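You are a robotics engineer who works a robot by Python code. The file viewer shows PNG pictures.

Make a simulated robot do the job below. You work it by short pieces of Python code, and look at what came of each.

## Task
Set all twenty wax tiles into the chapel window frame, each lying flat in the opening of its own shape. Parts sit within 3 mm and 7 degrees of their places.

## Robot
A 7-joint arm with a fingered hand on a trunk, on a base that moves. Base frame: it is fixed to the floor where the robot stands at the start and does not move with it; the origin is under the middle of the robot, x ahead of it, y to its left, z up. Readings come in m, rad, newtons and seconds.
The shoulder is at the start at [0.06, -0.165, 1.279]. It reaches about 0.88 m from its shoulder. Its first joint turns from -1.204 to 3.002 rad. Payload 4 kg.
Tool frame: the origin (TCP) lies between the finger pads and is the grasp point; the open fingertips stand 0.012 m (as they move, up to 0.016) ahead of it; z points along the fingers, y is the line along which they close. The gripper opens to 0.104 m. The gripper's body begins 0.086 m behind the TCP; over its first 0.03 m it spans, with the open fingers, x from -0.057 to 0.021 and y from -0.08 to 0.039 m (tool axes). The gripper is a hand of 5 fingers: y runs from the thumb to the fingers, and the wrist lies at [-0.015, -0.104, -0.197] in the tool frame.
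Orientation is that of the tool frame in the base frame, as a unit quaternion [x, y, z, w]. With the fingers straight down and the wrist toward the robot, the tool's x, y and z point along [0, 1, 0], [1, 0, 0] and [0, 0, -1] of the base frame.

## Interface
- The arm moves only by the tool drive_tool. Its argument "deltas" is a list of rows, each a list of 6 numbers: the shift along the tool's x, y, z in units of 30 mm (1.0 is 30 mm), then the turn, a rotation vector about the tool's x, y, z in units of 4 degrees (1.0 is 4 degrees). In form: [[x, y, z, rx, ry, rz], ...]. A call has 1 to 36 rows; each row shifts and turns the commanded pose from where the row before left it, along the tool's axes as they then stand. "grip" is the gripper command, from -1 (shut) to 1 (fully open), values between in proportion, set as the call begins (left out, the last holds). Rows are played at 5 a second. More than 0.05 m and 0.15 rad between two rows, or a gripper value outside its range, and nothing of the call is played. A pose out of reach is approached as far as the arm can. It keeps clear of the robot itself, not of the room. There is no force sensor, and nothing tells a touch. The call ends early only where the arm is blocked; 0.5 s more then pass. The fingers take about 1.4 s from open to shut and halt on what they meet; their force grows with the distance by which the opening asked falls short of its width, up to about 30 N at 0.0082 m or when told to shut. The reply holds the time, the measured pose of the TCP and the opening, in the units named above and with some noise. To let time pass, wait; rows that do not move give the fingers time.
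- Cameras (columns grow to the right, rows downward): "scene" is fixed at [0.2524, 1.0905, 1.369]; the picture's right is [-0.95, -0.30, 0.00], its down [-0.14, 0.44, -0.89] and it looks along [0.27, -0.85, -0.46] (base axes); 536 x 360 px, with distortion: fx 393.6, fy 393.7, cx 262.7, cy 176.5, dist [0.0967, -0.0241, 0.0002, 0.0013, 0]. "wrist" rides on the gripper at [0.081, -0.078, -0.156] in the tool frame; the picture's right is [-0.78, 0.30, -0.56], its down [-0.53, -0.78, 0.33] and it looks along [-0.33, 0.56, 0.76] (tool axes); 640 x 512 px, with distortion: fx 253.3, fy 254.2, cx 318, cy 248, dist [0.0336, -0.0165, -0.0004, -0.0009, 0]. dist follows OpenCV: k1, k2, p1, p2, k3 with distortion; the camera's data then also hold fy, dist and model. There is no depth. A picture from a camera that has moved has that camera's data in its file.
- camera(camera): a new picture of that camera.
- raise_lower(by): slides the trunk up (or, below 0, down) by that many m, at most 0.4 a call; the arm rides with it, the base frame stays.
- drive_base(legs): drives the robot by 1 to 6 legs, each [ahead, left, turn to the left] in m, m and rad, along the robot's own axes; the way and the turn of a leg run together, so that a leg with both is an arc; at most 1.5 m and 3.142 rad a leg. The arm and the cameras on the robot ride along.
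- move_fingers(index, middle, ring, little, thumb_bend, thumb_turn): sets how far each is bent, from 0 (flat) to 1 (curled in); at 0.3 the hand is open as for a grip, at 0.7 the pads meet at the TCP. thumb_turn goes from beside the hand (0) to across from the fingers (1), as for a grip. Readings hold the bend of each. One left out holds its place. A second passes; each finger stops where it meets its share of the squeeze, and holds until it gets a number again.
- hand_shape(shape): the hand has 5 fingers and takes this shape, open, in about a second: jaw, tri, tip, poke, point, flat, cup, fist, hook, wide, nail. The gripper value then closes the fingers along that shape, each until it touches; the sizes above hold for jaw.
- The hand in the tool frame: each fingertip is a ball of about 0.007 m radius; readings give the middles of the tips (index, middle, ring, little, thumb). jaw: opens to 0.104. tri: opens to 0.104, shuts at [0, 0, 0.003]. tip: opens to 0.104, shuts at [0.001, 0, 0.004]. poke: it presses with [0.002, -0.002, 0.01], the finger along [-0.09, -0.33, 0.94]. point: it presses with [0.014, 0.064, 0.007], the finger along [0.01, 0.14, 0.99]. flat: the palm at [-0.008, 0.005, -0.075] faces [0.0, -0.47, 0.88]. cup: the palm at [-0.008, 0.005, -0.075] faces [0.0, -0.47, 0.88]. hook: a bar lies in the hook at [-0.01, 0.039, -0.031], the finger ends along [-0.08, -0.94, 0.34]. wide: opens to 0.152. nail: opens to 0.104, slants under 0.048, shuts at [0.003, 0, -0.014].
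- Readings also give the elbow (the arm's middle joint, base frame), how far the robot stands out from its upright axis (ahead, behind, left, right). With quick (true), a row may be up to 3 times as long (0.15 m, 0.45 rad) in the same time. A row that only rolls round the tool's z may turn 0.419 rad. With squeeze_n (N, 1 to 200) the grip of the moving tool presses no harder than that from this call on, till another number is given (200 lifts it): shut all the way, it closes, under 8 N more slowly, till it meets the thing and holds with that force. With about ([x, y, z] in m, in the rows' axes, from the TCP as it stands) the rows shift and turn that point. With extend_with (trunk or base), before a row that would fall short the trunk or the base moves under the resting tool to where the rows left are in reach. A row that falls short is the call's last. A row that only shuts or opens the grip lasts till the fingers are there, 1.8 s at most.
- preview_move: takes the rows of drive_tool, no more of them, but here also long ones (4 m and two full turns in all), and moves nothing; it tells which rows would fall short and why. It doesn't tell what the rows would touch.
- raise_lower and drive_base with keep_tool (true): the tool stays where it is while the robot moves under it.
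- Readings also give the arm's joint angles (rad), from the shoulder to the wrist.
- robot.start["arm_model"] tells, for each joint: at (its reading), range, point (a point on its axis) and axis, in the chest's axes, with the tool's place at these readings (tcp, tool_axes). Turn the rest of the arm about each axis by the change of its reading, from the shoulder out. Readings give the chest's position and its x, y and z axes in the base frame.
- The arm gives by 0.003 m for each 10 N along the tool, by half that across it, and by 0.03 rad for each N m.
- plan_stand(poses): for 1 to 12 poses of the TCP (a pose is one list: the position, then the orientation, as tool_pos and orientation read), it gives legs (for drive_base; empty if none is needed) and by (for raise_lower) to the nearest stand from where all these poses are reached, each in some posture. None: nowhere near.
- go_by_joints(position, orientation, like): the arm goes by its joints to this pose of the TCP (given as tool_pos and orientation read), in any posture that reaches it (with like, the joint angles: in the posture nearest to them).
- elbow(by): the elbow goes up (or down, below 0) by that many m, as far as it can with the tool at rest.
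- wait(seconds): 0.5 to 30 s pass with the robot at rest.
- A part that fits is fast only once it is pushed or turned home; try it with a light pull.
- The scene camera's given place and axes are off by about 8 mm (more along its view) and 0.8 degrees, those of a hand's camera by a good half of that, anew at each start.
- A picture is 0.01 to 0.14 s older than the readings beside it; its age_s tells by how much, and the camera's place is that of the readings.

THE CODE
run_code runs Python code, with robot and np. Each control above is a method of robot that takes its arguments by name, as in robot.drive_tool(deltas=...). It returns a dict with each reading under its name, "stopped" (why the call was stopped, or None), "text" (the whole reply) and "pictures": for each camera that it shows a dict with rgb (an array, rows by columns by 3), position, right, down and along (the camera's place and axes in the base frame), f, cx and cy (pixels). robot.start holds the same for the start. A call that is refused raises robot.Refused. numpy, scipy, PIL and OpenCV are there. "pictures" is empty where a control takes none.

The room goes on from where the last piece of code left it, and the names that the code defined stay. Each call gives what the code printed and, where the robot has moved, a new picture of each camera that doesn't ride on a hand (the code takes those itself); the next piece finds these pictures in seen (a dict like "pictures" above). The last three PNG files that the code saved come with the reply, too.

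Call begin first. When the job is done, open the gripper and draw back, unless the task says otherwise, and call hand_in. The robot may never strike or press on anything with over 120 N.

Request:
begin()

```text
The code runs in /workdir/runs/start0.
clock: 0.0
tool_pos: [0.5446, -0.3059, 0.9789]
orientation: [0.707, 0.707, 0.0, -0.001]
grip_width: 0.1035
shape: jaw
bend: [0.3, 0.3, 0.3, 0.3, 0.3, 0.97]
fingertips: [[0.0062, 0.058, 0.0026], [-0.0103, 0.0579, 0.0045], [-0.0284, 0.0592, 0.0001], [-0.0428, 0.0576, -0.0188], [0.0, -0.0596, 0.0016]]
joint angles: [1.204, 1.276, -1.442, 1.89, -2.21, 0.901, -2.318]
elbow: [0.1721, -0.4854, 1.2378]
trunk travel left (down, up): [-0.774, 0.136]
robot x, y, heading: [0.0014, -0.0002, 0.001]
stands out: [0.62, 0.24, 0.24, 0.558]
chest position: [0.002, -0.0048, 1.2789]
chest axes: [[1.0, 0.0, -0.002], [0.0, 1.0, 0.0036], [0.002, -0.0036, 1.0]]
at 0 s; pictures: scene
```

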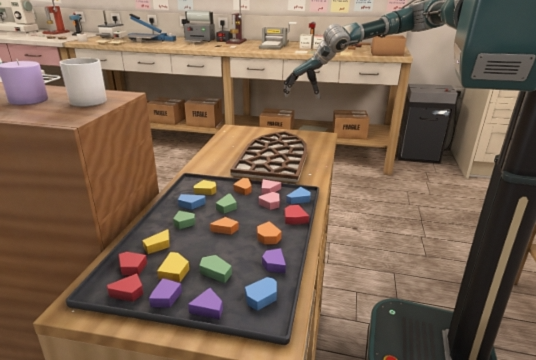

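```python
import numpy as np, cv2, json
from PIL import Image
print({k:(v if k not in('pictures',) else None) for k,v in robot.start.items()})
r=robot.camera(camera='wrist')
print(r['text'])
p=r['pictures']['wrist']
print({k:v for k,v in p.items() if k!='rgb'})
Image.fromarray(p['rgb']).resize((1280,1024),Image.LANCZOS).save('w.png')
r=robot.camera(camera='scene')
p=r['pictures']['scene']
print({k:v for k,v in p.items() if k!='rgb'})
Image.fromarray(p['rgb']).resize((1608,1080),Image.LANCZOS).save('s.png')
```

```text
{'stopped': None, 'text': 'clock: 0.0\ntool_pos: [0.5446, -0.3059, 0.9789]\norientation: [0.707, 0.707, 0.0, -0.001]\ngrip_width: 0.1035\nshape: jaw\nbend: [0.3, 0.3, 0.3, 0.3, 0.3, 0.97]\nfingertips: [[0.0062, 0.058, 0.0026], [-0.0103, 0.0579, 0.0045], [-0.0284, 0.0592, 0.0001], [-0.0428, 0.0576, -0.0188], [0.0, -0.0596, 0.0016]]\njoint angles: [1.204, 1.276, -1.442, 1.89, -2.21, 0.901, -2.318]\nelbow: [0.1721, -0.4854, 1.2378]\ntrunk travel left (down, up): [-0.774, 0.136]\nrobot x, y, heading: [0.0014, -0.0002, 0.001]\nstands out: [0.62, 0.24, 0.24, 0.558]\nchest position: [0.002, -0.0048, 1.2789]\nchest axes: [[1.0, 0.0, -0.002], [0.0, 1.0, 0.0036], [0.002, -0.0036, 1.0]]', 'clock': 0.0, 'tool_pos': [0.5446, -0.3059, 0.9789], 'orientation': [0.707, 0.707, 0.0, -0.001], 'grip_width': 0.1035, 'shape': 'jaw', 'bend': [0.3, 0.3, 0.3, 0.3, 0.3, 0.97], 'fingertips': [[0.0062, 0.058, 0.0026], [-0.0103, 0.0579, 0.0045], [-0.0284, 0.0592, 0.0001], [-0.0428, 0.0576, -0.0188], [0.0, -0.0596, 0.0016]], 'joint angles': [1.204, 1.276, -1.442, 1.89, -2.21, 0.901, -2.318], 'elbow': [0.1721, -0.4854, 1.2378], 'trunk travel left (down, up)': [-0.774, 0.136], 'robot x, y, heading': [0.0014, -0.0002, 0.001], 'stands out': [0.62, 0.24, 0.24, 0.558], 'chest position': [0.002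, -0.0048, 1.2789], 'chest axes': [[1.0, 0.0, -0.002], [0.0, 1.0, 0.0036], [0.002, -0.0036, 1.0]], 'pictures': None, 'arm_model': {'at': [1.20463, 1.27653, -1.44234, 1.89019, -2.20924, 0.89989, -2.31832], 'range': [[-1.15192, 2.96706], [-0.40143, 2.56563], [-2.56563, 2.56563], [0.03491, 2.51327], [-2.86234, 2.86234], [-2.00713, 2.00713], [-3.00197, 3.00197]], 'point': [[0.0575, -0.0904, 0.0004], [0.0575, -0.1604, 0.0006], [0.0851, -0.2581, -0.0096], [0.1682, -0.4802, -0.0378], [0.2612, -0.4379, -0.0592], [0.4353, -0.3133, -0.0977], [0.4685, -0.3136, -0.1415]], 'axis': [[0.0, -1.0, 0.0036], [-0.3563, -0.0033, -0.9344], [0.2709, -0.9574, -0.0999], [0.2388, -0.0337, 0.9705], [0.8003, 0.5729, -0.177], [-0.5839, 0.6777, -0.4469], [0.6041, -0.005, -0.7969]], 'slides': [False, False, False, False, False, False, False], 'tcp': [0.5403, -0.2995, -0.2947], 'tool_axes': [[0.0007, 1.0, -0.0057], [1.0, -0.0007, 0.0029], [0.0029, -0.0057, -1.0]]}}
taken
{'position': array([ 0.4672, -0.2244,  1.1359]), 'right': array([ 0.2967, -0.7773,  0.5548]), 'down': array([-0.7777, -0.5338, -0.332 ]), 'along': array([ 0.5542, -0.3329, -0.7629]), 'f': 253.3, 'cx': 318.0, 'cy': 248.0, 'fy': 254.2, 'dist': array([ 0.0336, -0.0165, -0.0004, -0.0009,  0.    ]), 'model': 'radial', 'age_s': 0.043}
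{'position': array([0.2524, 1.0905, 1.369 ]), 'right': array([-0.9536, -0.3012,  0.    ]), 'down': array([-0.1374,  0.4351, -0.8898]), 'along': array([ 0.268 , -0.8485, -0.4563]), 'f': 393.6, 'cx': 262.7, 'cy': 176.5, 'fy': 393.7, 'dist': array([ 0.0967, -0.0241,  0.0002,  0.0013,  0.    ]), 'model': 'radial', 'age_s': 0.042}
at 0 s; pictures: w.png, s.png
```

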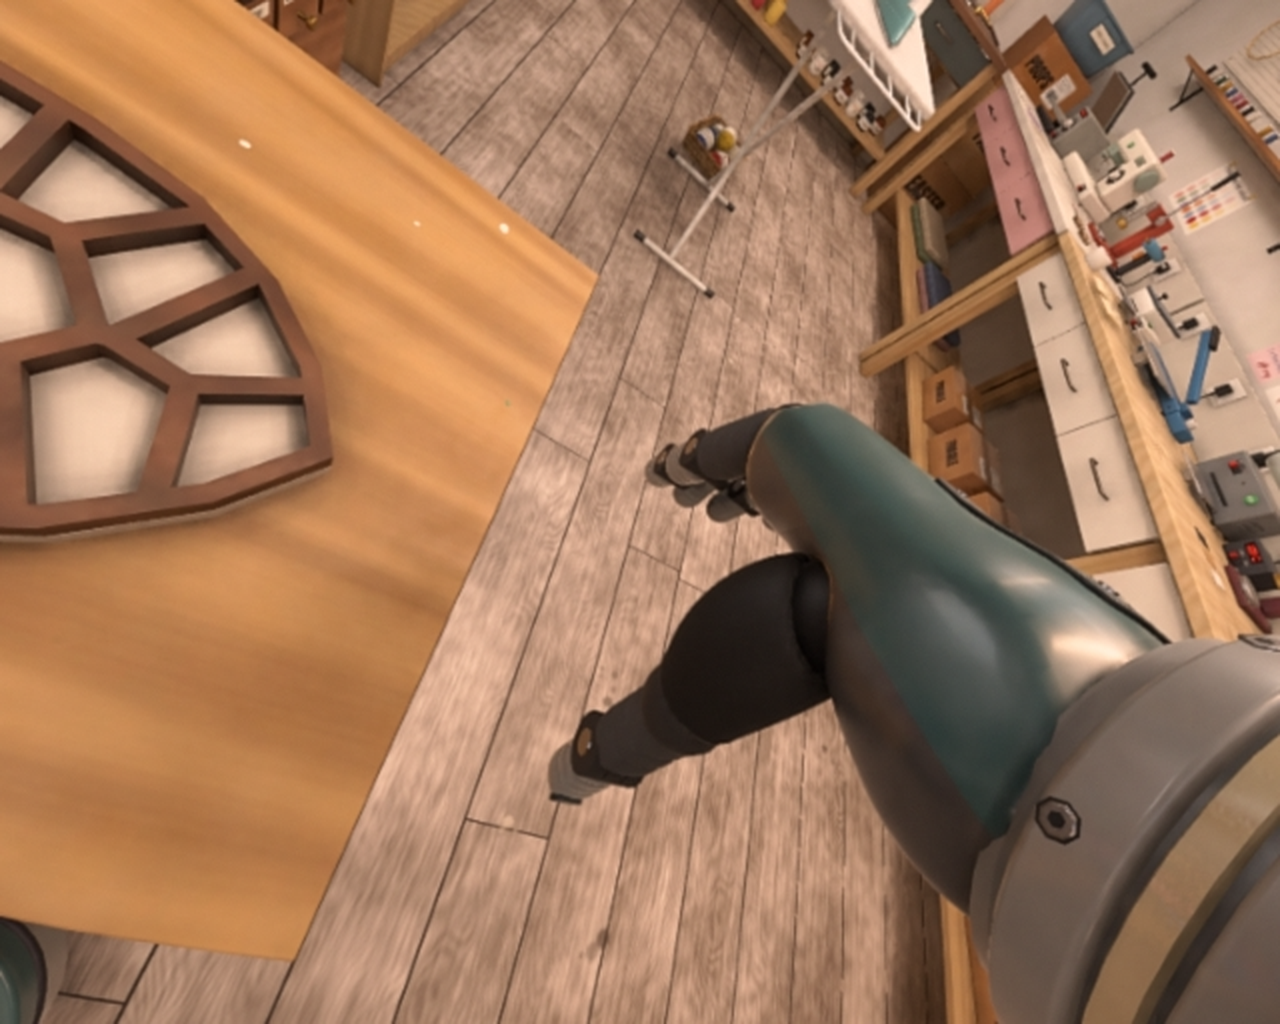

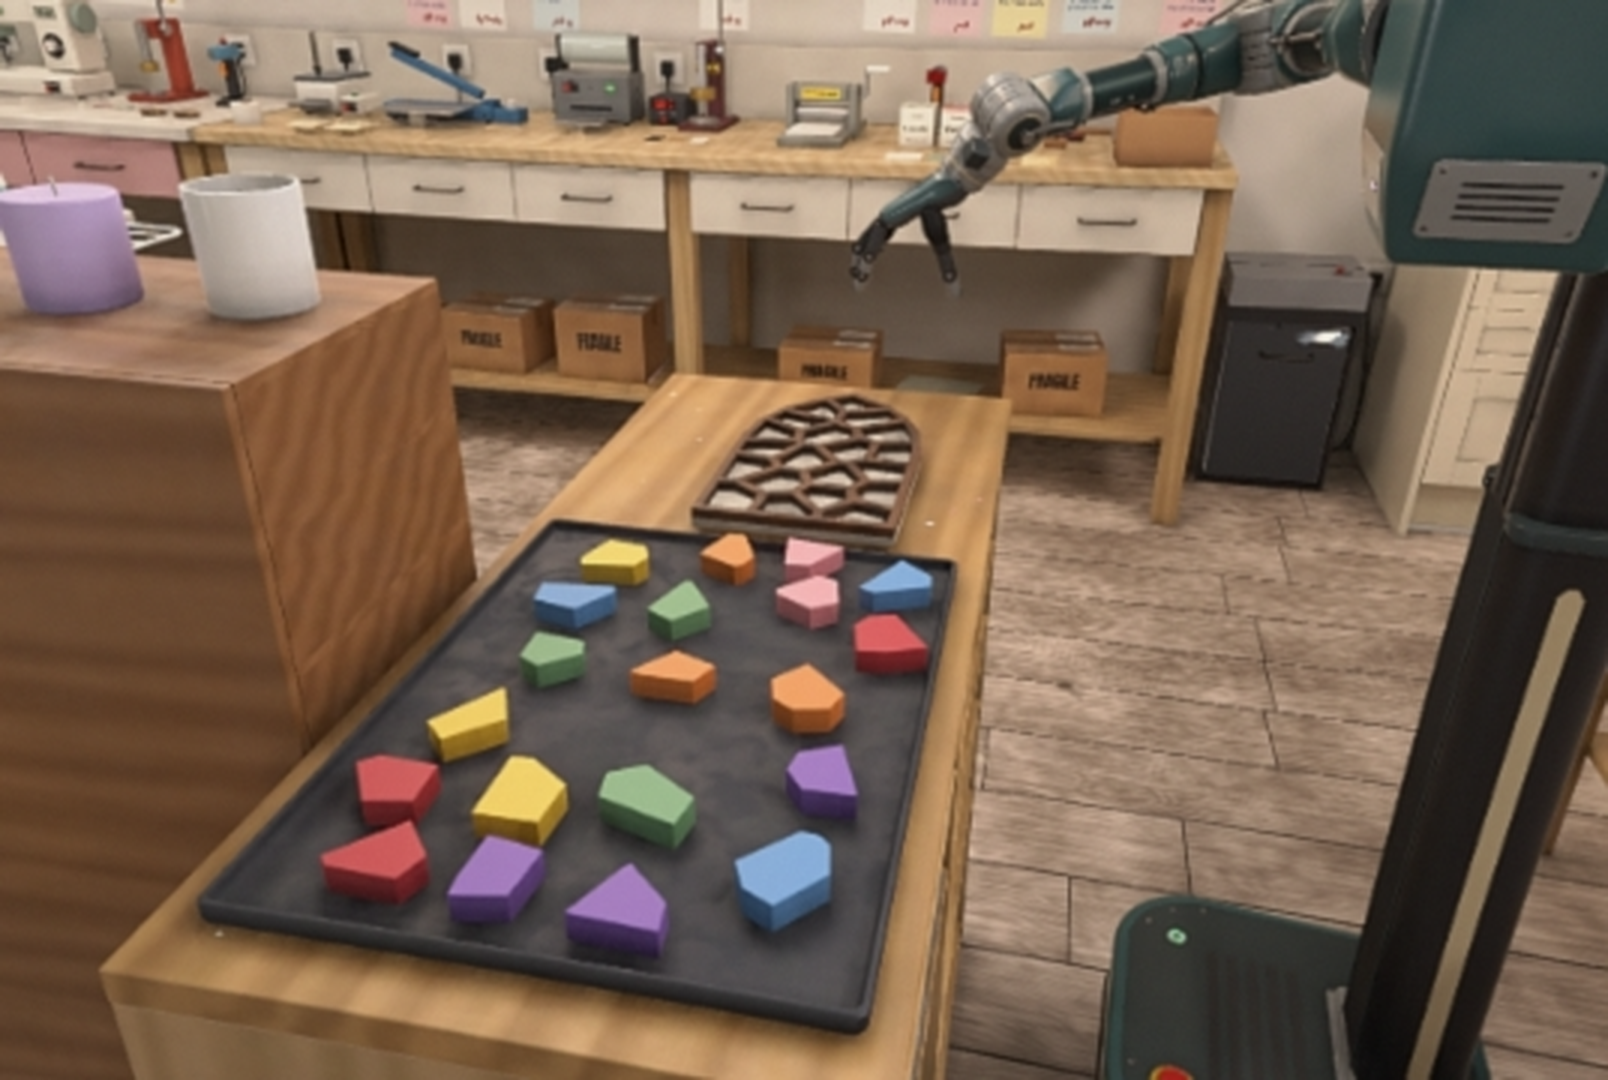

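```python
import time, pickle, os
from scipy.spatial.transform import Rotation as Rot
S0=p
W0=robot.camera(camera='wrist')['pictures']['wrist']
def Kof(p): return np.array([[p['f'],0,p['cx']],[0,p['fy'],p['cy']],[0,0,1.]])
def Rof(p): return np.array([p['right'],p['down'],p['along']]).T
def rays(p,uv):
    uv=np.asarray(uv,float).reshape(-1,1,2)
    n=cv2.undistortPoints(uv,Kof(p),np.asarray(p['dist'],float)).reshape(-1,2)
    d=np.c_[n,np.ones(len(n))]@Rof(p).T
    return d/np.linalg.norm(d,axis=1,keepdims=True)
def onz(p,uv,z):
    d=rays(p,uv); o=np.asarray(p['position'])
    return o+d*((z-o[2])/d[:,2])[:,None]
def proj(p,P):
    P=np.asarray(P,float).reshape(-1,3)
    c=(P-p['position'])@Rof(p)
    uv,_=cv2.projectPoints(c,np.zeros(3),np.zeros(3),Kof(p),np.asarray(p['dist'],float))
    return uv.reshape(-1,2)
def tri(obs):
    A=np.zeros((3,3));b=np.zeros(3)
    for p,uv in obs:
        d=rays(p,uv)[0];M=np.eye(3)-np.outer(d,d);A+=M;b+=M@p['position']
    X=np.linalg.solve(A,b)
    return X,[np.round(proj(p,X)[0]-uv,1) for p,uv in obs]
print(tri([(S0,(336,132.7)),(W0,(145,480))]))
print(tri([(S0,(674/3,375/3)),(W0,(299,138))]))
print(tri([(S0,(850/3,394/3)),(W0,(165,230))]))
print(os.getcwd(), os.listdir('.'))
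```

```text
(array([ 0.4029035 , -0.28067269,  0.85497092]), [array([ 0.8, -0.2]), array([ 1.5, -5.2])])
(array([ 0.82991413, -0.24341817,  0.85426182]), [array([-0.6, -0.8]), array([-1.5,  1.9])])
(array([ 0.57553629, -0.18284258,  0.87436979]), [array([0.7, 0.3]), array([ 1.5, -2.5])])
/workdir/runs/start0 ['now.json', '.link', '.new', '.mark', 's.png', 'w.png', '.shown', 'printed.txt', 'pics']
at 0 s; pictures: none, as the robot has not moved
```

```python
def ortho(p,z,x0,x1,y0,y1,res=0.001,interp=cv2.INTER_CUBIC):
    # picture: up = +x, left = +y
    xs=np.arange(x1,x0,-res); ys=np.arange(y1,y0,-res)
    X,Y=np.meshgrid(xs,ys,indexing='ij')
    P=np.stack([X,Y,np.full_like(X,z)],-1).reshape(-1,3)
    c=(P-p['position'])@Rof(p)
    bad=c[:,2]<1e-3
    x=c[:,0]/np.maximum(c[:,2],1e-3); y=c[:,1]/np.maximum(c[:,2],1e-3)
    k1,k2,p1,p2,k3=p['dist']; r2=x*x+y*y
    bad|=r2>3.2
    f=1+k1*r2+k2*r2*r2
    u=p['f']*(x*f+2*p1*x*y+p2*(r2+2*x*x))+p['cx']; v=p['fy']*(y*f+p1*(r2+2*y*y)+2*p2*x*y)+p['cy']
    u[bad]=-10;v[bad]=-10
    return cv2.remap(p['rgb'],u.reshape(X.shape).astype(np.float32),v.reshape(X.shape).astype(np.float32),interp)
im=ortho(S0,0.88,0.3,0.95,-0.35,0.75,0.0008)
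Image.fromarray(im).save('o.png')
for n,uv in dict(tray_nl=(205,905),tray_nr=(865,1020),tray_fl=(552,521),tray_fr=(955,562),fr1=(695,512),fr2=(897,530),tab=(102,970)).items():
    print(n,onz(S0,np.array(uv)/3,0.865))
for z in (1.1,1.15,1.2): print(z,onz(S0,np.array([(437,280),(230,385)])/3,z))
print(onz(S0,np.array([(475,580),(305,750)])/3,0.855))
```

```text
tray_nl [[0.72372204 0.69834766 0.865     ]]
tray_nr [[0.34518521 0.66639983 0.865     ]]
tray_fl [[0.76667481 0.20375186 0.865     ]]
tray_fr [[0.3884697 0.1689149 0.865    ]]
fr1 [[0.64502509 0.14509836 0.865     ]]
fr2 [[0.45116298 0.12365122 0.865     ]]
tab [[0.74161237 0.75089262 0.865     ]]
1.1 [[0.82660212 0.24417523 1.1       ]
 [0.81179117 0.50476171 1.1       ]]
1.15 [[0.7198731  0.40148467 1.15      ]
 [0.70781512 0.613635   1.15      ]]
1.2 [[0.61314408 0.5587941  1.2       ]
 [0.60383906 0.72250829 1.2       ]]
[[0.78665486 0.30966501 0.855     ]
 [0.7722351  0.5534342  0.855     ]]
at 0 s; pictures: o.png
```

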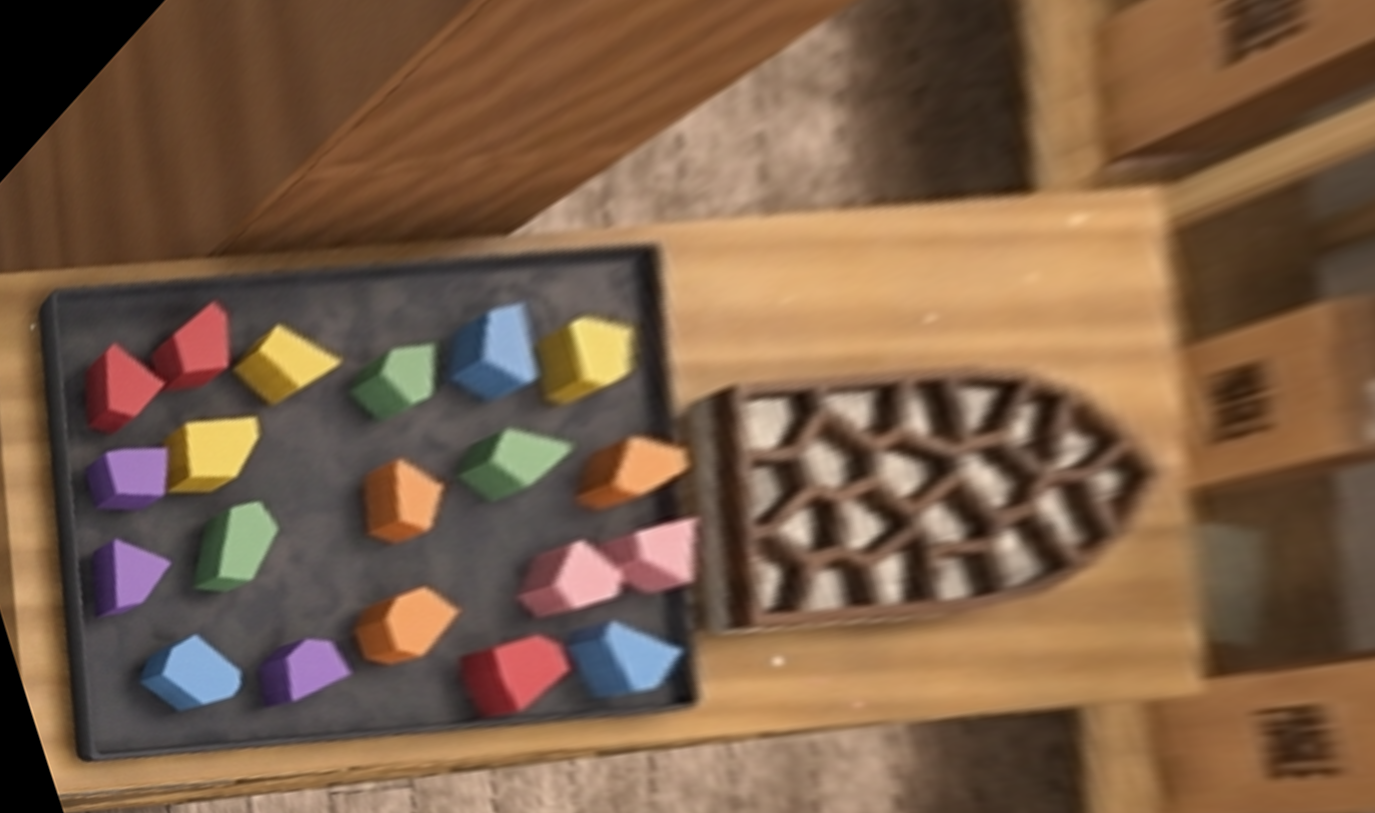

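```python
AM=robot.start['arm_model']
q0=np.array(AM['at']);JR=np.array(AM['range']);JP=np.array(AM['point']);JA=np.array(AM['axis']);JA/=np.linalg.norm(JA,axis=1,keepdims=True)
T0p=np.array(AM['tcp']);T0R=Rot.from_matrix(np.array(AM['tool_axes']).T).as_matrix()
def rod(a,t):
    K=np.array([[0,-a[2],a[1]],[a[2],0,-a[0]],[-a[1],a[0],0]])
    return np.eye(3)+np.sin(t)*K+(1-np.cos(t))*K@K
def fk(q):
    R=np.eye(3);t=np.zeros(3);ps=[];ax=[]
    for i in range(7):
        ps.append(R@JP[i]+t);ax.append(R@JA[i])
        Ri=rod(JA[i],q[i]-q0[i]); t=t+R@(JP[i]-Ri@JP[i]); R=R@Ri
    return R@T0p+t,R@T0R,np.array(ps),np.array(ax)
def ik(p,R,q,iters=60,mar=0.08):
    q=np.array(q,float)
    mid=JR.mean(1);half=(JR[:,1]-JR[:,0])/2
    for k in range(iters):
        pp,RR,ps,ax=fk(q)
        e=np.r_[p-pp,0.3*Rot.from_matrix(R@RR.T).as_rotvec()]
        if np.linalg.norm(e)<2e-4: return q,True
        J=np.r_[np.cross(ax,pp-ps).T,0.3*ax.T]
        Jp=J.T@np.linalg.inv(J@J.T+1e-4*np.eye(6))
        g=-((q-mid)/half)**5*0.2*(k<iters-15)
        dq=Jp@e+(np.eye(7)-Jp@J)@g
        dq*=min(1,0.3/np.abs(dq).max())
        q=np.clip(q+dq,JR[:,0]+mar,JR[:,1]-mar)
    return q,np.linalg.norm(e)<1e-3
RD=np.array([[0,1,0],[1,0,0],[0,0,-1.]]).T
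def Ryaw(deg): return Rot.from_euler('z',deg,degrees=True).as_matrix()@RD
def yawrange(P,chest):
    p=np.array(P)-chest
    qq,ok=ik(p,Ryaw(20),q0,120)
    if not ok: return None
    out=[]
    for s in(-1,1):
        q=qq;y=20
        while abs(y)<260:
            q2,ok=ik(p,Ryaw(y+10*s),q)
            if not ok:break
            q=q2;y+=10*s
        out.append(y)
    return out
pts=[(0.66,0.66),(0.41,0.6),(0.69,0.24),(0.42,0.24),(0.55,0.45),(0.62,0.1),(0.48,0.1),(0.57,-0.15)]
for ch in [(0,0.3,1.279),(0,0.45,1.279),(0.03,0.4,1.2),(0.03,0.4,1.36)]:
    print(ch,[yawrange((x,y,0.875),np.array(ch)) for x,y in pts])
for z in (0.2,0.25,0.3): print(onz(S0,np.array([(1115,930),(1100,1070),(1340,930)])/3,z))
```

```text
(0, 0.3, 1.279) [None, [10, 80], [-70, 30], None, [-60, 60], [-130, 20], [-260, 40], None]
(0, 0.45, 1.279) [[10, 40], [-260, 80], None, [10, 40], [-260, 50], None, None, None]
(0.03, 0.4, 1.2) [[10, 40], [-40, 80], [-120, 20], [10, 40], [-260, 60], None, [-260, 20], None]
(0.03, 0.4, 1.36) [None, [-40, 20], [-80, 20], None, [-120, 60], None, [0, 30], None]
[[ 0.1950849  -0.12933476  0.2       ]
 [ 0.19925001  0.08833014  0.2       ]
 [-0.07501752 -0.22274713  0.2       ]]
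[[ 0.19753636 -0.07716047  0.25      ]
 [ 0.20152332  0.13119455  0.25      ]
 [-0.06101334 -0.16657745  0.25      ]]
[[ 0.19998782 -0.02498619  0.3       ]
 [ 0.20379663  0.17405896  0.3       ]
 [-0.04700917 -0.11040777  0.3       ]]
at 0 s; pictures: none, as the robot has not moved
```

```python
ST={'r':robot.start}
def upd(r):
    if 'tool_pos' in r: ST['r']=r
    if r.get('stopped'): print('STOPPED:',r['stopped'])
    return r
def pose(r=None):
    r=r or ST['r']
    return np.array(r['tool_pos']),Rot.from_quat(r['orientation']).as_matrix()
def mkrows(p0,R0,p1,R1,step=0.035,astep=0.13,nmin=1):
    rv=Rot.from_matrix(R0.T@R1).as_rotvec()
    n=max(nmin,int(np.ceil(np.linalg.norm(p1-p0)/step)),int(np.ceil(np.linalg.norm(rv)/astep)))
    rows=[];R=R0.copy();dR=Rot.from_rotvec(rv/n).as_matrix()
    for i in range(n):
        rows.append(list(R.T@(p1-p0)/n/0.03)+list(np.degrees(rv/n)/4)); R=R@dR
    return [[float(v) for v in r] for r in rows]
def yawof(R): return np.degrees(np.arctan2(R[1,1],R[0,1]))
def show():
    p,R=pose();r=ST['r']
    print('p',np.round(p,4),'yaw %.1f'%yawof(R),'z',np.round(R[:,2],3),'w',r['grip_width'],'q',r['joint angles'],'t',r['clock'])
def move(p1,R1=None,step=0.035,astep=0.13,**kw):
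    p0,R0=pose()
    if R1 is None:R1=R0
    rows=mkrows(p0,R0,np.array(p1,float),R1,step,astep)
    for i in range(0,len(rows),36):
        r=upd(robot.drive_tool(deltas=rows[i:i+36],**kw))
        if r['stopped']:break
    return r
r=move([0.5446,-0.3059,1.02],Ryaw(0));print(r['text']);print(r['pictures'].keys())
r=move([0.56,-0.12,1.02],Ryaw(0));show()
r=robot.camera(camera='wrist');print(r.keys())
Image.fromarray(r['pictures']['wrist']['rgb']).resize((1280,1024),Image.LANCZOS).save('w.png')
for i in range(5):
    r=upd(robot.wait(seconds=0.5));print(r['tool_pos'],r['orientation'],r['robot x, y, heading'],r['chest position'])
    c=robot.camera(camera='wrist')['pictures']['wrist'];print(c['position'],c['along'])
```

```text
clock: 1.6
tool_pos: [0.5434, -0.3053, 1.0196]
orientation: [0.707, 0.707, 0.0, -0.001]
grip_width: 0.1035
shape: jaw
bend: [0.3, 0.3, 0.3, 0.3, 0.3, 0.97]
fingertips: [[0.0062, 0.058, 0.0026], [-0.0103, 0.0579, 0.0045], [-0.0284, 0.0592, 0.0001], [-0.0428, 0.0576, -0.0188], [0.0, -0.0596, 0.0016]]
joint angles: [1.267, 1.295, -1.396, 1.925, -2.126, 0.988, -2.365]
elbow: [0.1672, -0.4856, 1.2484]
joints allow a turn about the tool's z of: [5.585, -0.349]
trunk travel left (down, up): [-0.774, 0.136]
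robot x, y, heading: [0.0014, -0.0002, 0.001]
stands out: [0.62, 0.24, 0.24, 0.56]
chest position: [0.002, -0.0047, 1.2789]
chest axes: [[1.0, 0.0, -0.002], [0.0, 1.0, 0.0036], [0.002, -0.0036, 1.0]]
dict_keys([])
p [ 0.5607 -0.119   1.0216] yaw 0.0 z [-0.001  0.001 -1.   ] w 0.1035 q [1.309, 0.848, -1.424, 1.967, -2.34, 1.312, -1.963] t 4.0
dict_keys(['stopped', 'text', 'taken', 'pictures'])
[0.5607, -0.119, 1.0215] [0.707, 0.707, 0.0, -0.001] [0.0014, -0.0002, 0.001] [0.0032, -0.0032, 1.2781]
[ 0.4841 -0.0369  1.178 ] [ 0.5542 -0.3324 -0.7631]
[0.5607, -0.1191, 1.0216] [0.707, 0.707, 0.0, -0.001] [0.0014, -0.0002, 0.001] [0.0032, -0.0032, 1.2781]
[ 0.4841 -0.037   1.1781] [ 0.5542 -0.3325 -0.763 ]
[0.5607, -0.1191, 1.0216] [0.707, 0.707, 0.0, -0.001] [0.0014, -0.0002, 0.001] [0.0032, -0.0032, 1.2781]
[ 0.4841 -0.037   1.1781] [ 0.5542 -0.3326 -0.763 ]
[0.5607, -0.1191, 1.0216] [0.707, 0.707, 0.0, -0.001] [0.0014, -0.0002, 0.001] [0.0032, -0.0032, 1.2781]
[ 0.4841 -0.037   1.1781] [ 0.5542 -0.3325 -0.763 ]
[0.5607, -0.1191, 1.0216] [0.707, 0.707, 0.0, -0.001] [0.0014, -0.0002, 0.001] [0.0032, -0.0032, 1.2781]
[ 0.4841 -0.0369  1.1781] [ 0.5543 -0.3325 -0.763 ]
at 7 s; pictures: scene, w.png
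```

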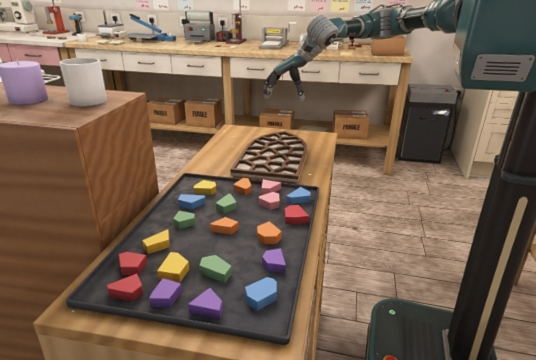

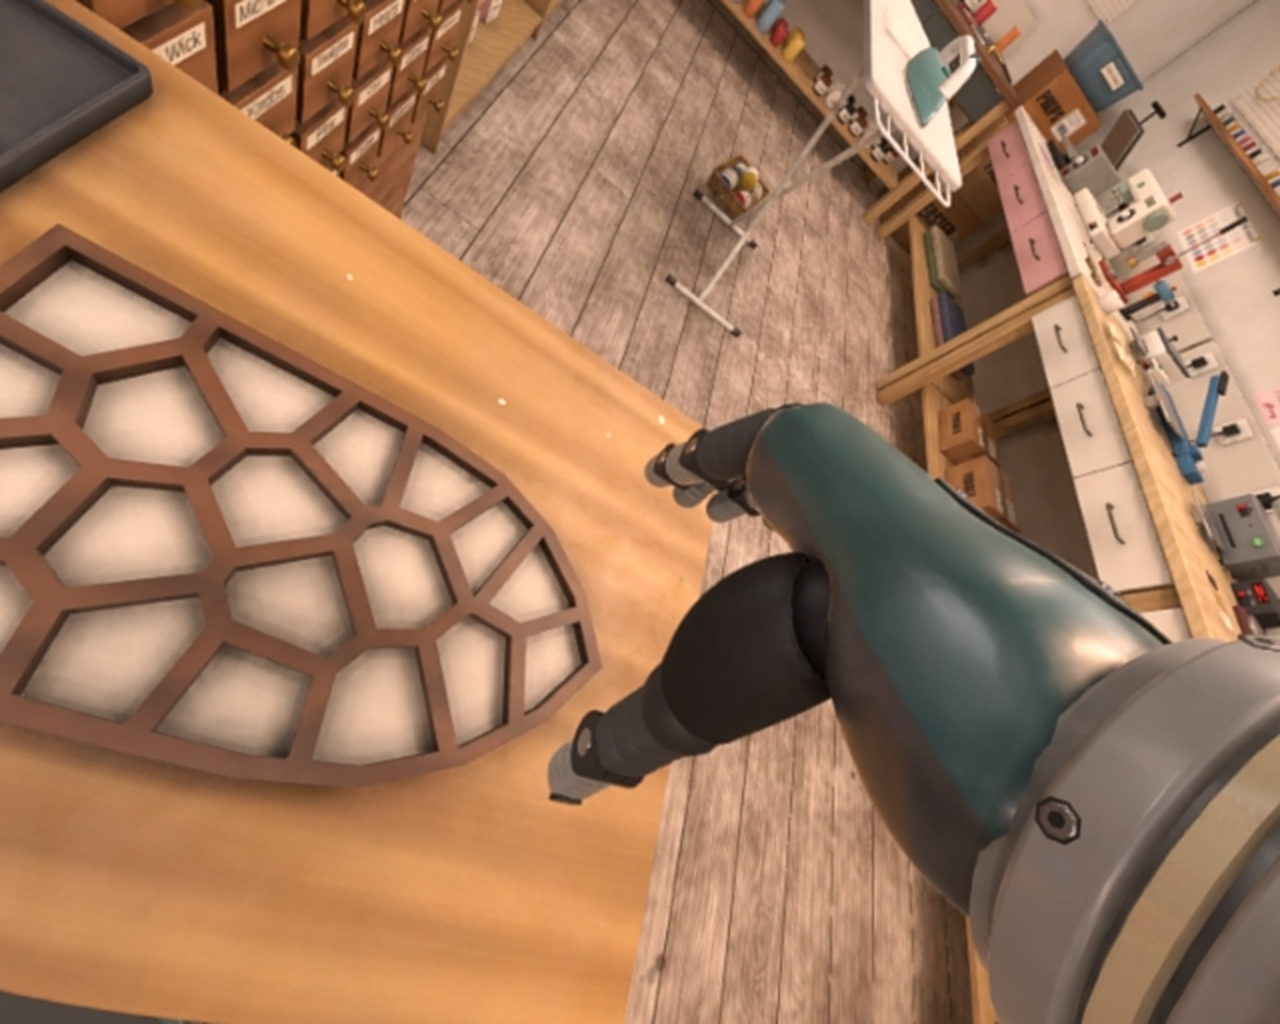

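```python
VIEWS={}
def snap(name=None,save=None):
    upd(robot.wait(seconds=0.5))
    c=robot.camera(camera='wrist')['pictures']['wrist']
    c=dict(c);c['read']={k:v for k,v in ST['r'].items() if k not in('pictures','text')}
    if name:
        VIEWS[name]=c
        os.makedirs('views',exist_ok=True);pickle.dump(c,open('views/%s.pkl'%name,'wb'))
    if save: Image.fromarray(c['rgb']).resize((1280,1024),Image.LANCZOS).save(save)
    return c
def preview(p1,R1):
    p0,R0=pose()
    return robot.preview_move(deltas=mkrows(p0,R0,np.array(p1,float),R1,0.05,0.2))
snap('f0')
for i,(P,y) in enumerate([((0.56,-0.06,0.99),0),((0.54,0.03,0.96),0),((0.54,0.03,0.97),-45),((0.52,-0.06,0.96),-45),((0.50,-0.06,0.96),-90),((0.50,0.02,0.97),-90)]):
    pv=preview(P,Ryaw(y));print(pv['text'])
    r=move(P,Ryaw(y));show()
    if r['stopped']:break
    snap('f%d'%(i+1))
def sheet(names,fn,cols=3):
    ims=[VIEWS[n]['rgb'] for n in names]
    while len(ims)%cols: ims.append(np.zeros_like(ims[0]))
    Image.fromarray(np.vstack([np.hstack(ims[i:i+cols]) for i in range(0,len(ims),cols)])).save(fn)
sheet(['f%d'%i for i in range(1,7) if 'f%d'%i in VIEWS],'sh.png')
```

```text
every row is in reach
fingertips at the last pose, as now bent (base frame): [[0.618, -0.055, 0.987], [0.619, -0.072, 0.986], [0.619, -0.089, 0.99], [0.617, -0.104, 1.009], [0.501, -0.061, 0.987]]
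p [ 0.5604 -0.0609  0.9886] yaw -0.1 z [ 0.001 -0.004 -1.   ] w 0.1035 q [1.262, 0.686, -1.47, 1.909, -2.449, 1.354, -1.855] t 8.0
every row is in reach
fingertips at the last pose, as now bent (base frame): [[0.597, 0.034, 0.958], [0.598, 0.017, 0.957], [0.598, 0.0, 0.961], [0.596, -0.015, 0.98], [0.48, 0.028, 0.959]]
p [0.5409 0.0292 0.9612] yaw -0.1 z [ 0.003 -0.006 -1.   ] w 0.1035 q [1.222, 0.449, -1.522, 1.843, -2.545, 1.456, -1.709] t 9.6
every row is in reach
fingertips at the last pose, as now bent (base frame): [[0.583, -0.008, 0.966], [0.572, -0.021, 0.965], [0.56, -0.033, 0.969], [0.548, -0.042, 0.988], [0.496, 0.07, 0.968]]
p [0.5376 0.0293 0.97  ] yaw -45.0 z [ 0.001  0.003 -1.   ] w 0.1035 q [1.4, 0.216, -1.686, 1.644, -2.269, 1.827, -0.941] t 12.6
every row is in reach
fingertips at the last pose, as now bent (base frame): [[0.566, -0.097, 0.957], [0.555, -0.11, 0.956], [0.543, -0.122, 0.96], [0.531, -0.131, 0.979], [0.479, -0.019, 0.958]]
p [ 0.5204 -0.0598  0.9593] yaw -44.8 z [ 0.003  0.003 -1.   ] w 0.1035 q [1.45, 0.464, -1.796, 1.862, -2.274, 1.735, -0.906] t 14.1
every row is in reach
fingertips at the last pose, as now bent (base frame): [[0.506, -0.119, 0.958], [0.489, -0.12, 0.957], [0.472, -0.12, 0.961], [0.457, -0.118, 0.98], [0.5, -0.002, 0.959]]
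p [ 0.4988 -0.0616  0.9606] yaw -90.1 z [-0.002  0.006 -1.   ] w 0.1035 q [1.593, 0.269, -1.977, 1.607, -1.709, 1.798, -0.223] t 16.4
every row is in reach
fingertips at the last pose, as now bent (base frame): [[0.507, -0.037, 0.967], [0.49, -0.038, 0.966], [0.473, -0.038, 0.97], [0.458, -0.036, 0.988], [0.501, 0.08, 0.967]]
p [0.4988 0.021  0.9696] yaw -89.9 z [-0.002 -0.004 -1.   ] w 0.1035 q [1.567, 0.037, -1.958, 1.41, -1.642, 1.827, -0.201] t 18.0
at 19 s; pictures: scene, sh.png
```

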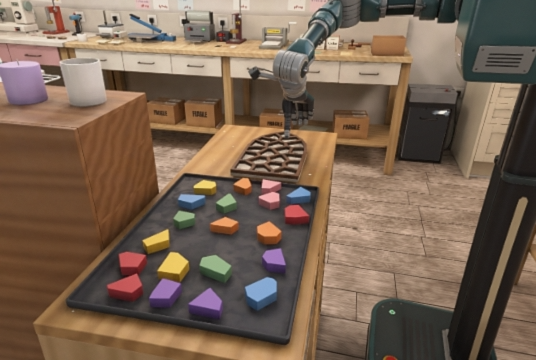

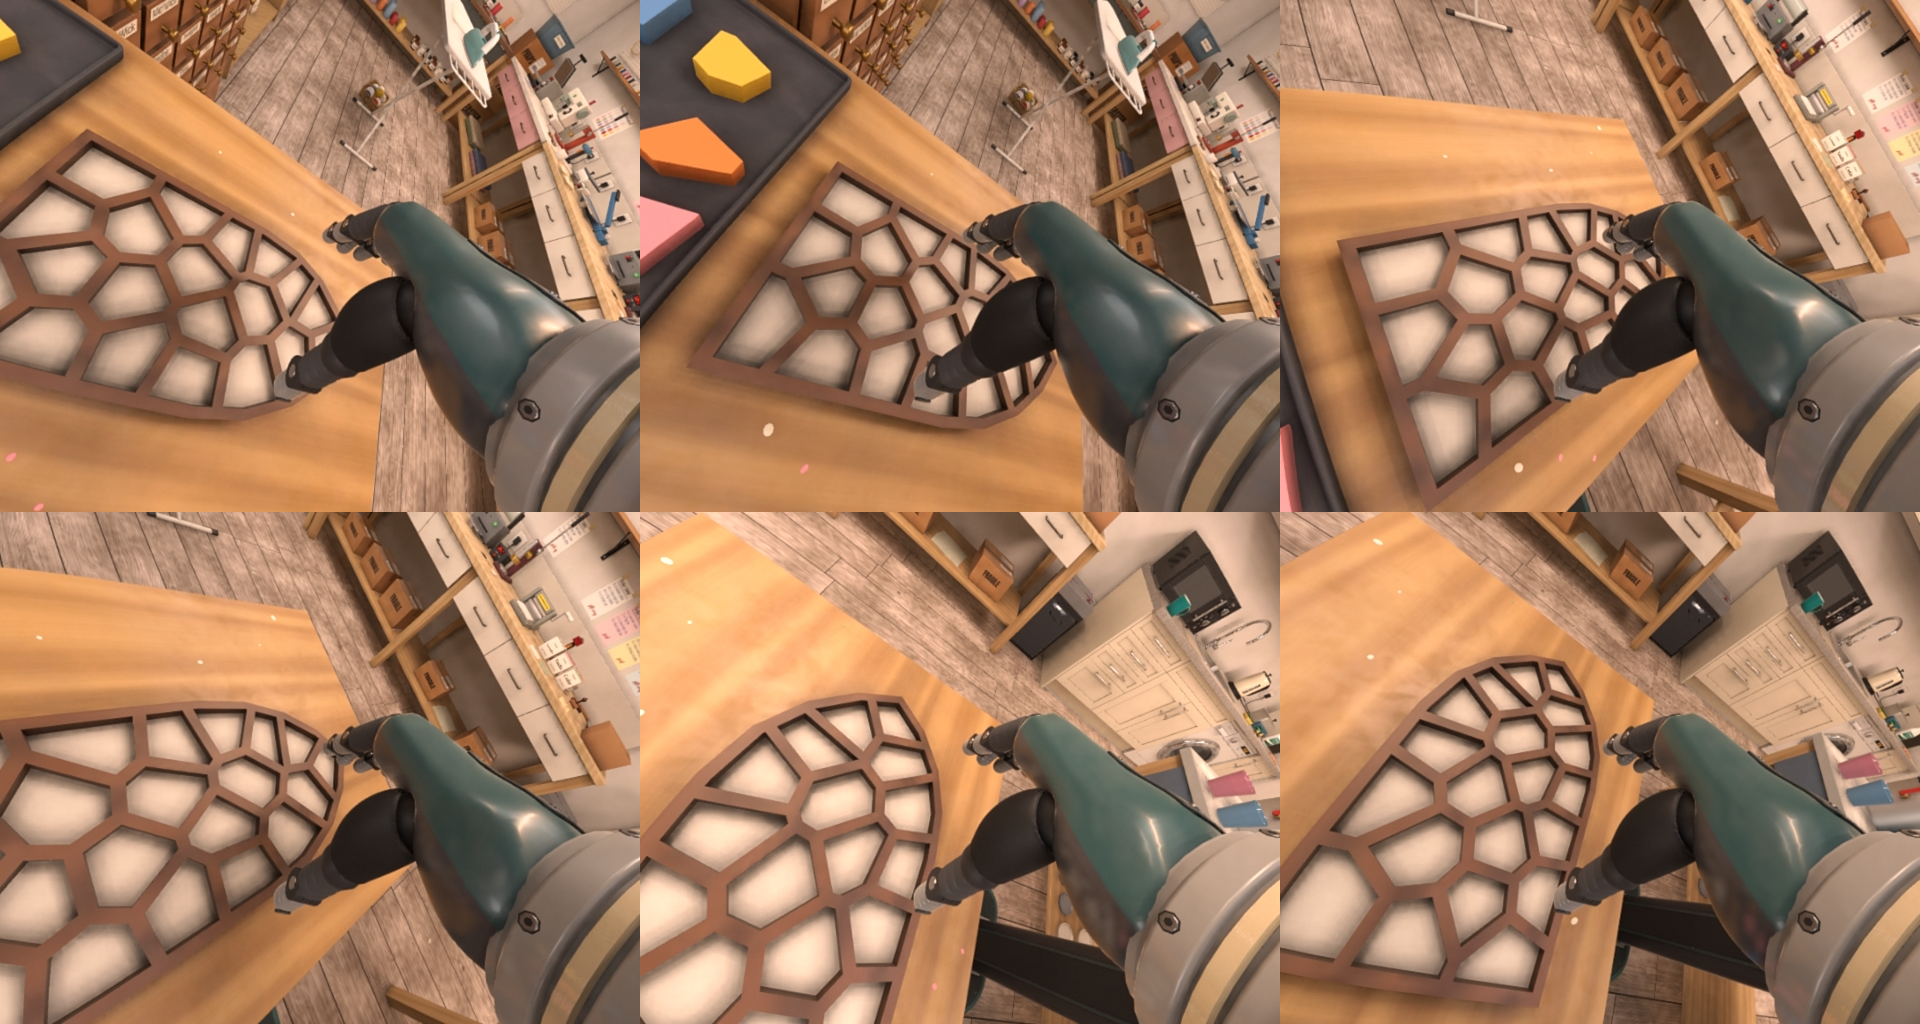

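```python
def trymove(P,R,**kw):
    pv=preview(P,R)
    if not pv['text'].startswith('every row is in reach'):
        print('NO',np.round(P,3),round(yawof(R)),pv['text'][:500]);return False
    r=move(P,R,**kw);show()
    return not r['stopped']
print({k:v for k,v in preview((0.5,0.0,0.97),Ryaw(-100)).items()})
def tilt(yaw,deg):
    # turn so that the camera looks further down
    a=np.cross([-0.33,0.56,0.76],[0,0,1.]);a/=np.linalg.norm(a)
    return Ryaw(yaw)@Rot.from_rotvec(a*np.radians(deg)).as_matrix()
n=7
for P,R in [((0.47,0.0,0.97),Ryaw(-130)),((0.46,-0.08,0.96),Ryaw(-130)),((0.45,-0.05,0.97),Ryaw(-160)),((0.53,-0.08,0.96),tilt(-70,15)),((0.55,-0.14,0.95),tilt(-20,15)),((0.56,-0.02,0.96),tilt(-20,20))]:
    if trymove(P,R): snap('f%d'%n);n+=1
sheet(['f%d'%i for i in range(7,n)],'sh.png')
```

```text
{'stopped': None, 'text': 'every row is in reach\nfingertips at the last pose, as now bent (base frame): [[0.498, -0.059, 0.966], [0.481, -0.057, 0.965], [0.464, -0.054, 0.969], [0.45, -0.049, 0.988], [0.512, 0.057, 0.967]]', 'every row is in reach': '', 'fingertips at the last pose, as now bent (base frame)': [[0.498, -0.059, 0.966], [0.481, -0.057, 0.965], [0.464, -0.054, 0.969], [0.45, -0.049, 0.988], [0.512, 0.057, 0.967]], 'pictures': {}}
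p [ 0.4726 -0.0013  0.9696] yaw -130.2 z [-0.001 -0.002 -1.   ] w 0.1035 q [1.489, 0.117, -1.878, 1.312, -1.361, 1.857, 0.335] t 20.1
p [ 0.4596 -0.0788  0.9579] yaw -130.0 z [ 0.003 -0.003 -1.   ] w 0.1035 q [1.527, 0.318, -1.962, 1.511, -1.393, 1.784, 0.316] t 21.7
p [ 0.449  -0.0509  0.9705] yaw -160.0 z [-0.     0.003 -1.   ] w 0.1035 q [1.513, 0.335, -1.902, 1.431, -1.148, 1.702, 0.709] t 23.7
p [ 0.5295 -0.0807  0.9609] yaw -69.0 z [ 0.048  0.25  -0.967] w 0.1035 q [1.649, 0.476, -2.079, 1.784, -1.95, 1.395, -0.468] t 27.2
p [ 0.5504 -0.1397  0.95  ] yaw -18.9 z [-0.163  0.205 -0.965] w 0.1035 q [1.696, 0.766, -2.152, 1.815, -2.101, 0.92, -1.445] t 30.1
p [ 0.5605 -0.0194  0.962 ] yaw -18.2 z [-0.218  0.258 -0.941] w 0.1035 q [1.644, 0.496, -2.033, 1.681, -1.962, 0.998, -1.375] t 32.4
at 33 s; pictures: scene, sh.png
```

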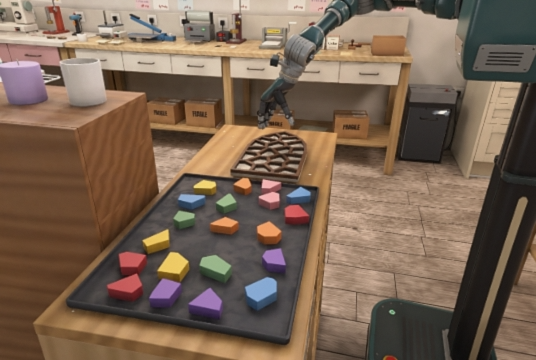

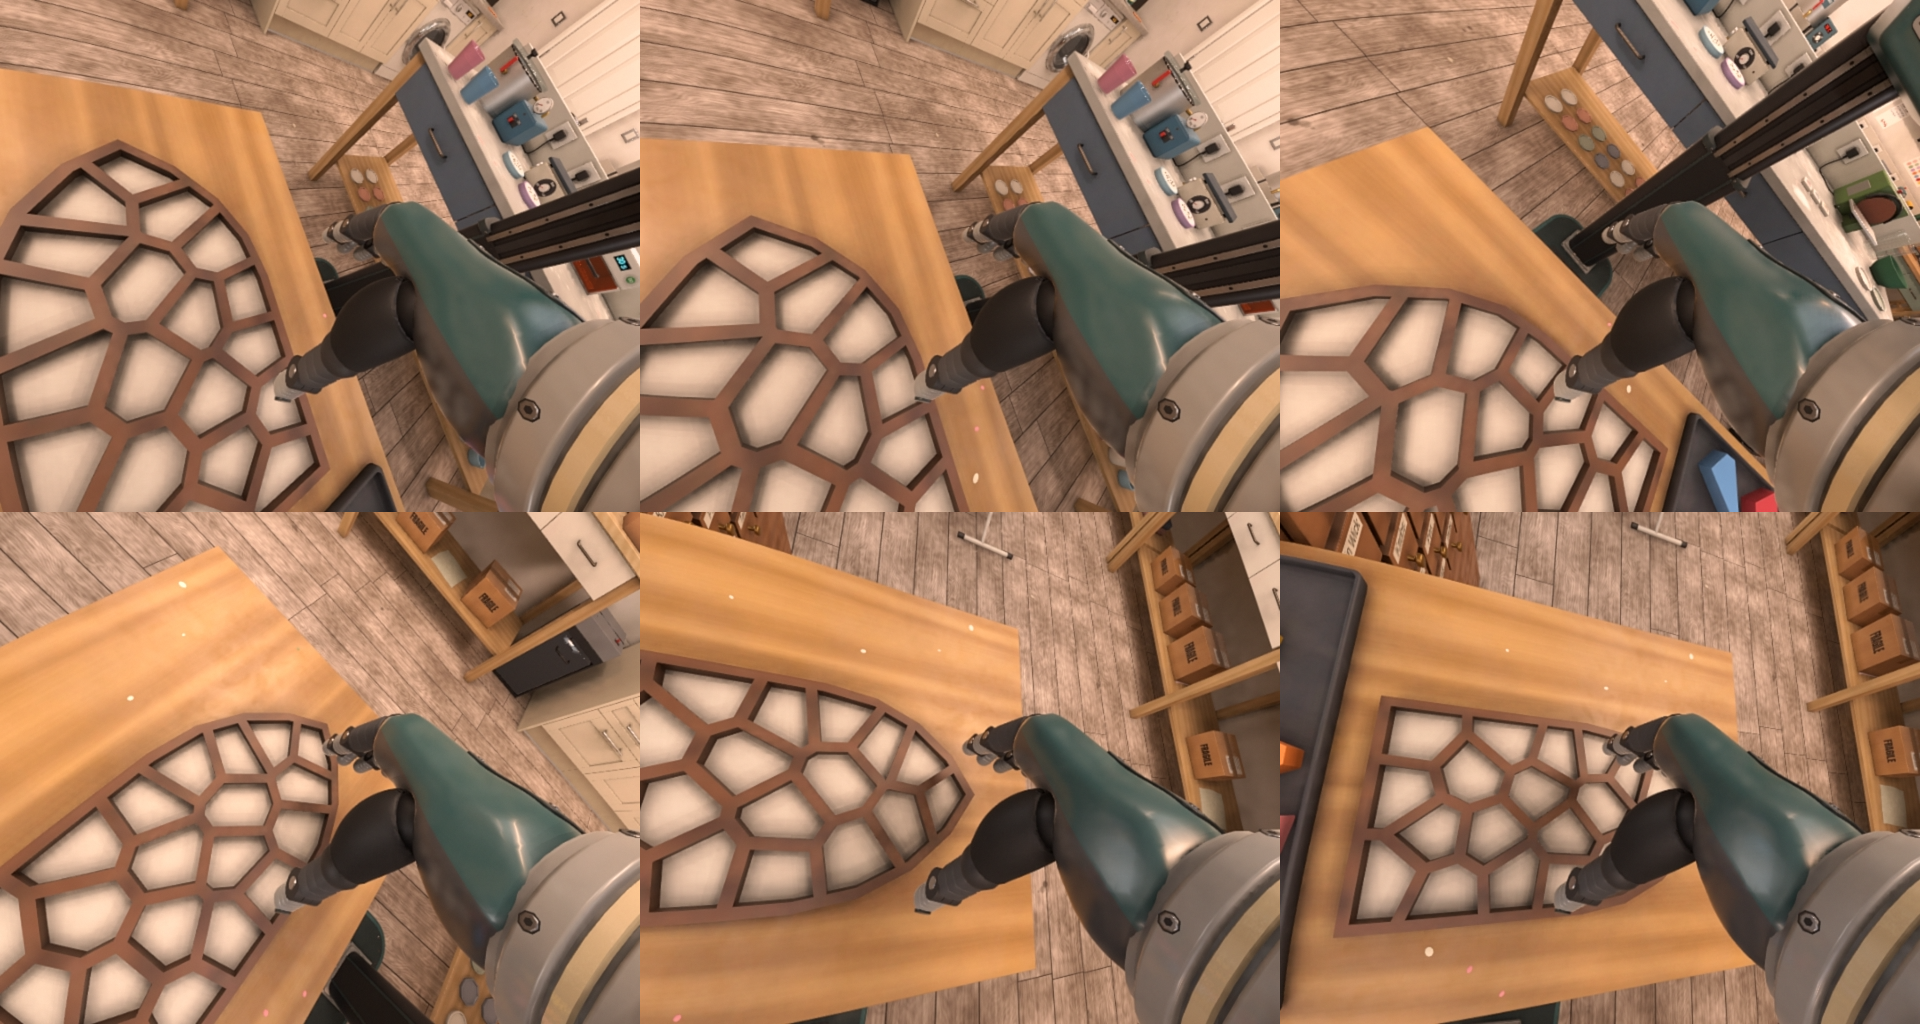

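```python
# hand mask from constancy over the views
st=np.array([VIEWS['f%d'%i]['rgb'] for i in range(13)]).astype(float)
HM=np.zeros((512,640),np.uint8)
cv2.fillPoly(HM,[np.array([(316,232),(335,210),(400,196),(425,202),(580,315),(640,312),(640,512),(490,512),(480,458),(425,415),(408,355),(325,397),(280,408),(268,385),(290,352),(325,330),(345,290),(385,272),(370,262),(345,262)])],1)
def orth2(c,z,box,res):
    c2=dict(c);im=c['rgb'].copy();im[HM>0]=0;c2['rgb']=im
    return ortho(c2,z,*box,res)
box=(0.43,0.69,-0.21,0.17)
ims=[orth2(VIEWS[n],0.872,box,0.0005) for n in('f1','f6','f7','f11')]
Image.fromarray(np.vstack([np.hstack(ims[:2]),np.hstack(ims[2:])])).save('o.png')
```

```text
at 33 s; pictures: o.png
```

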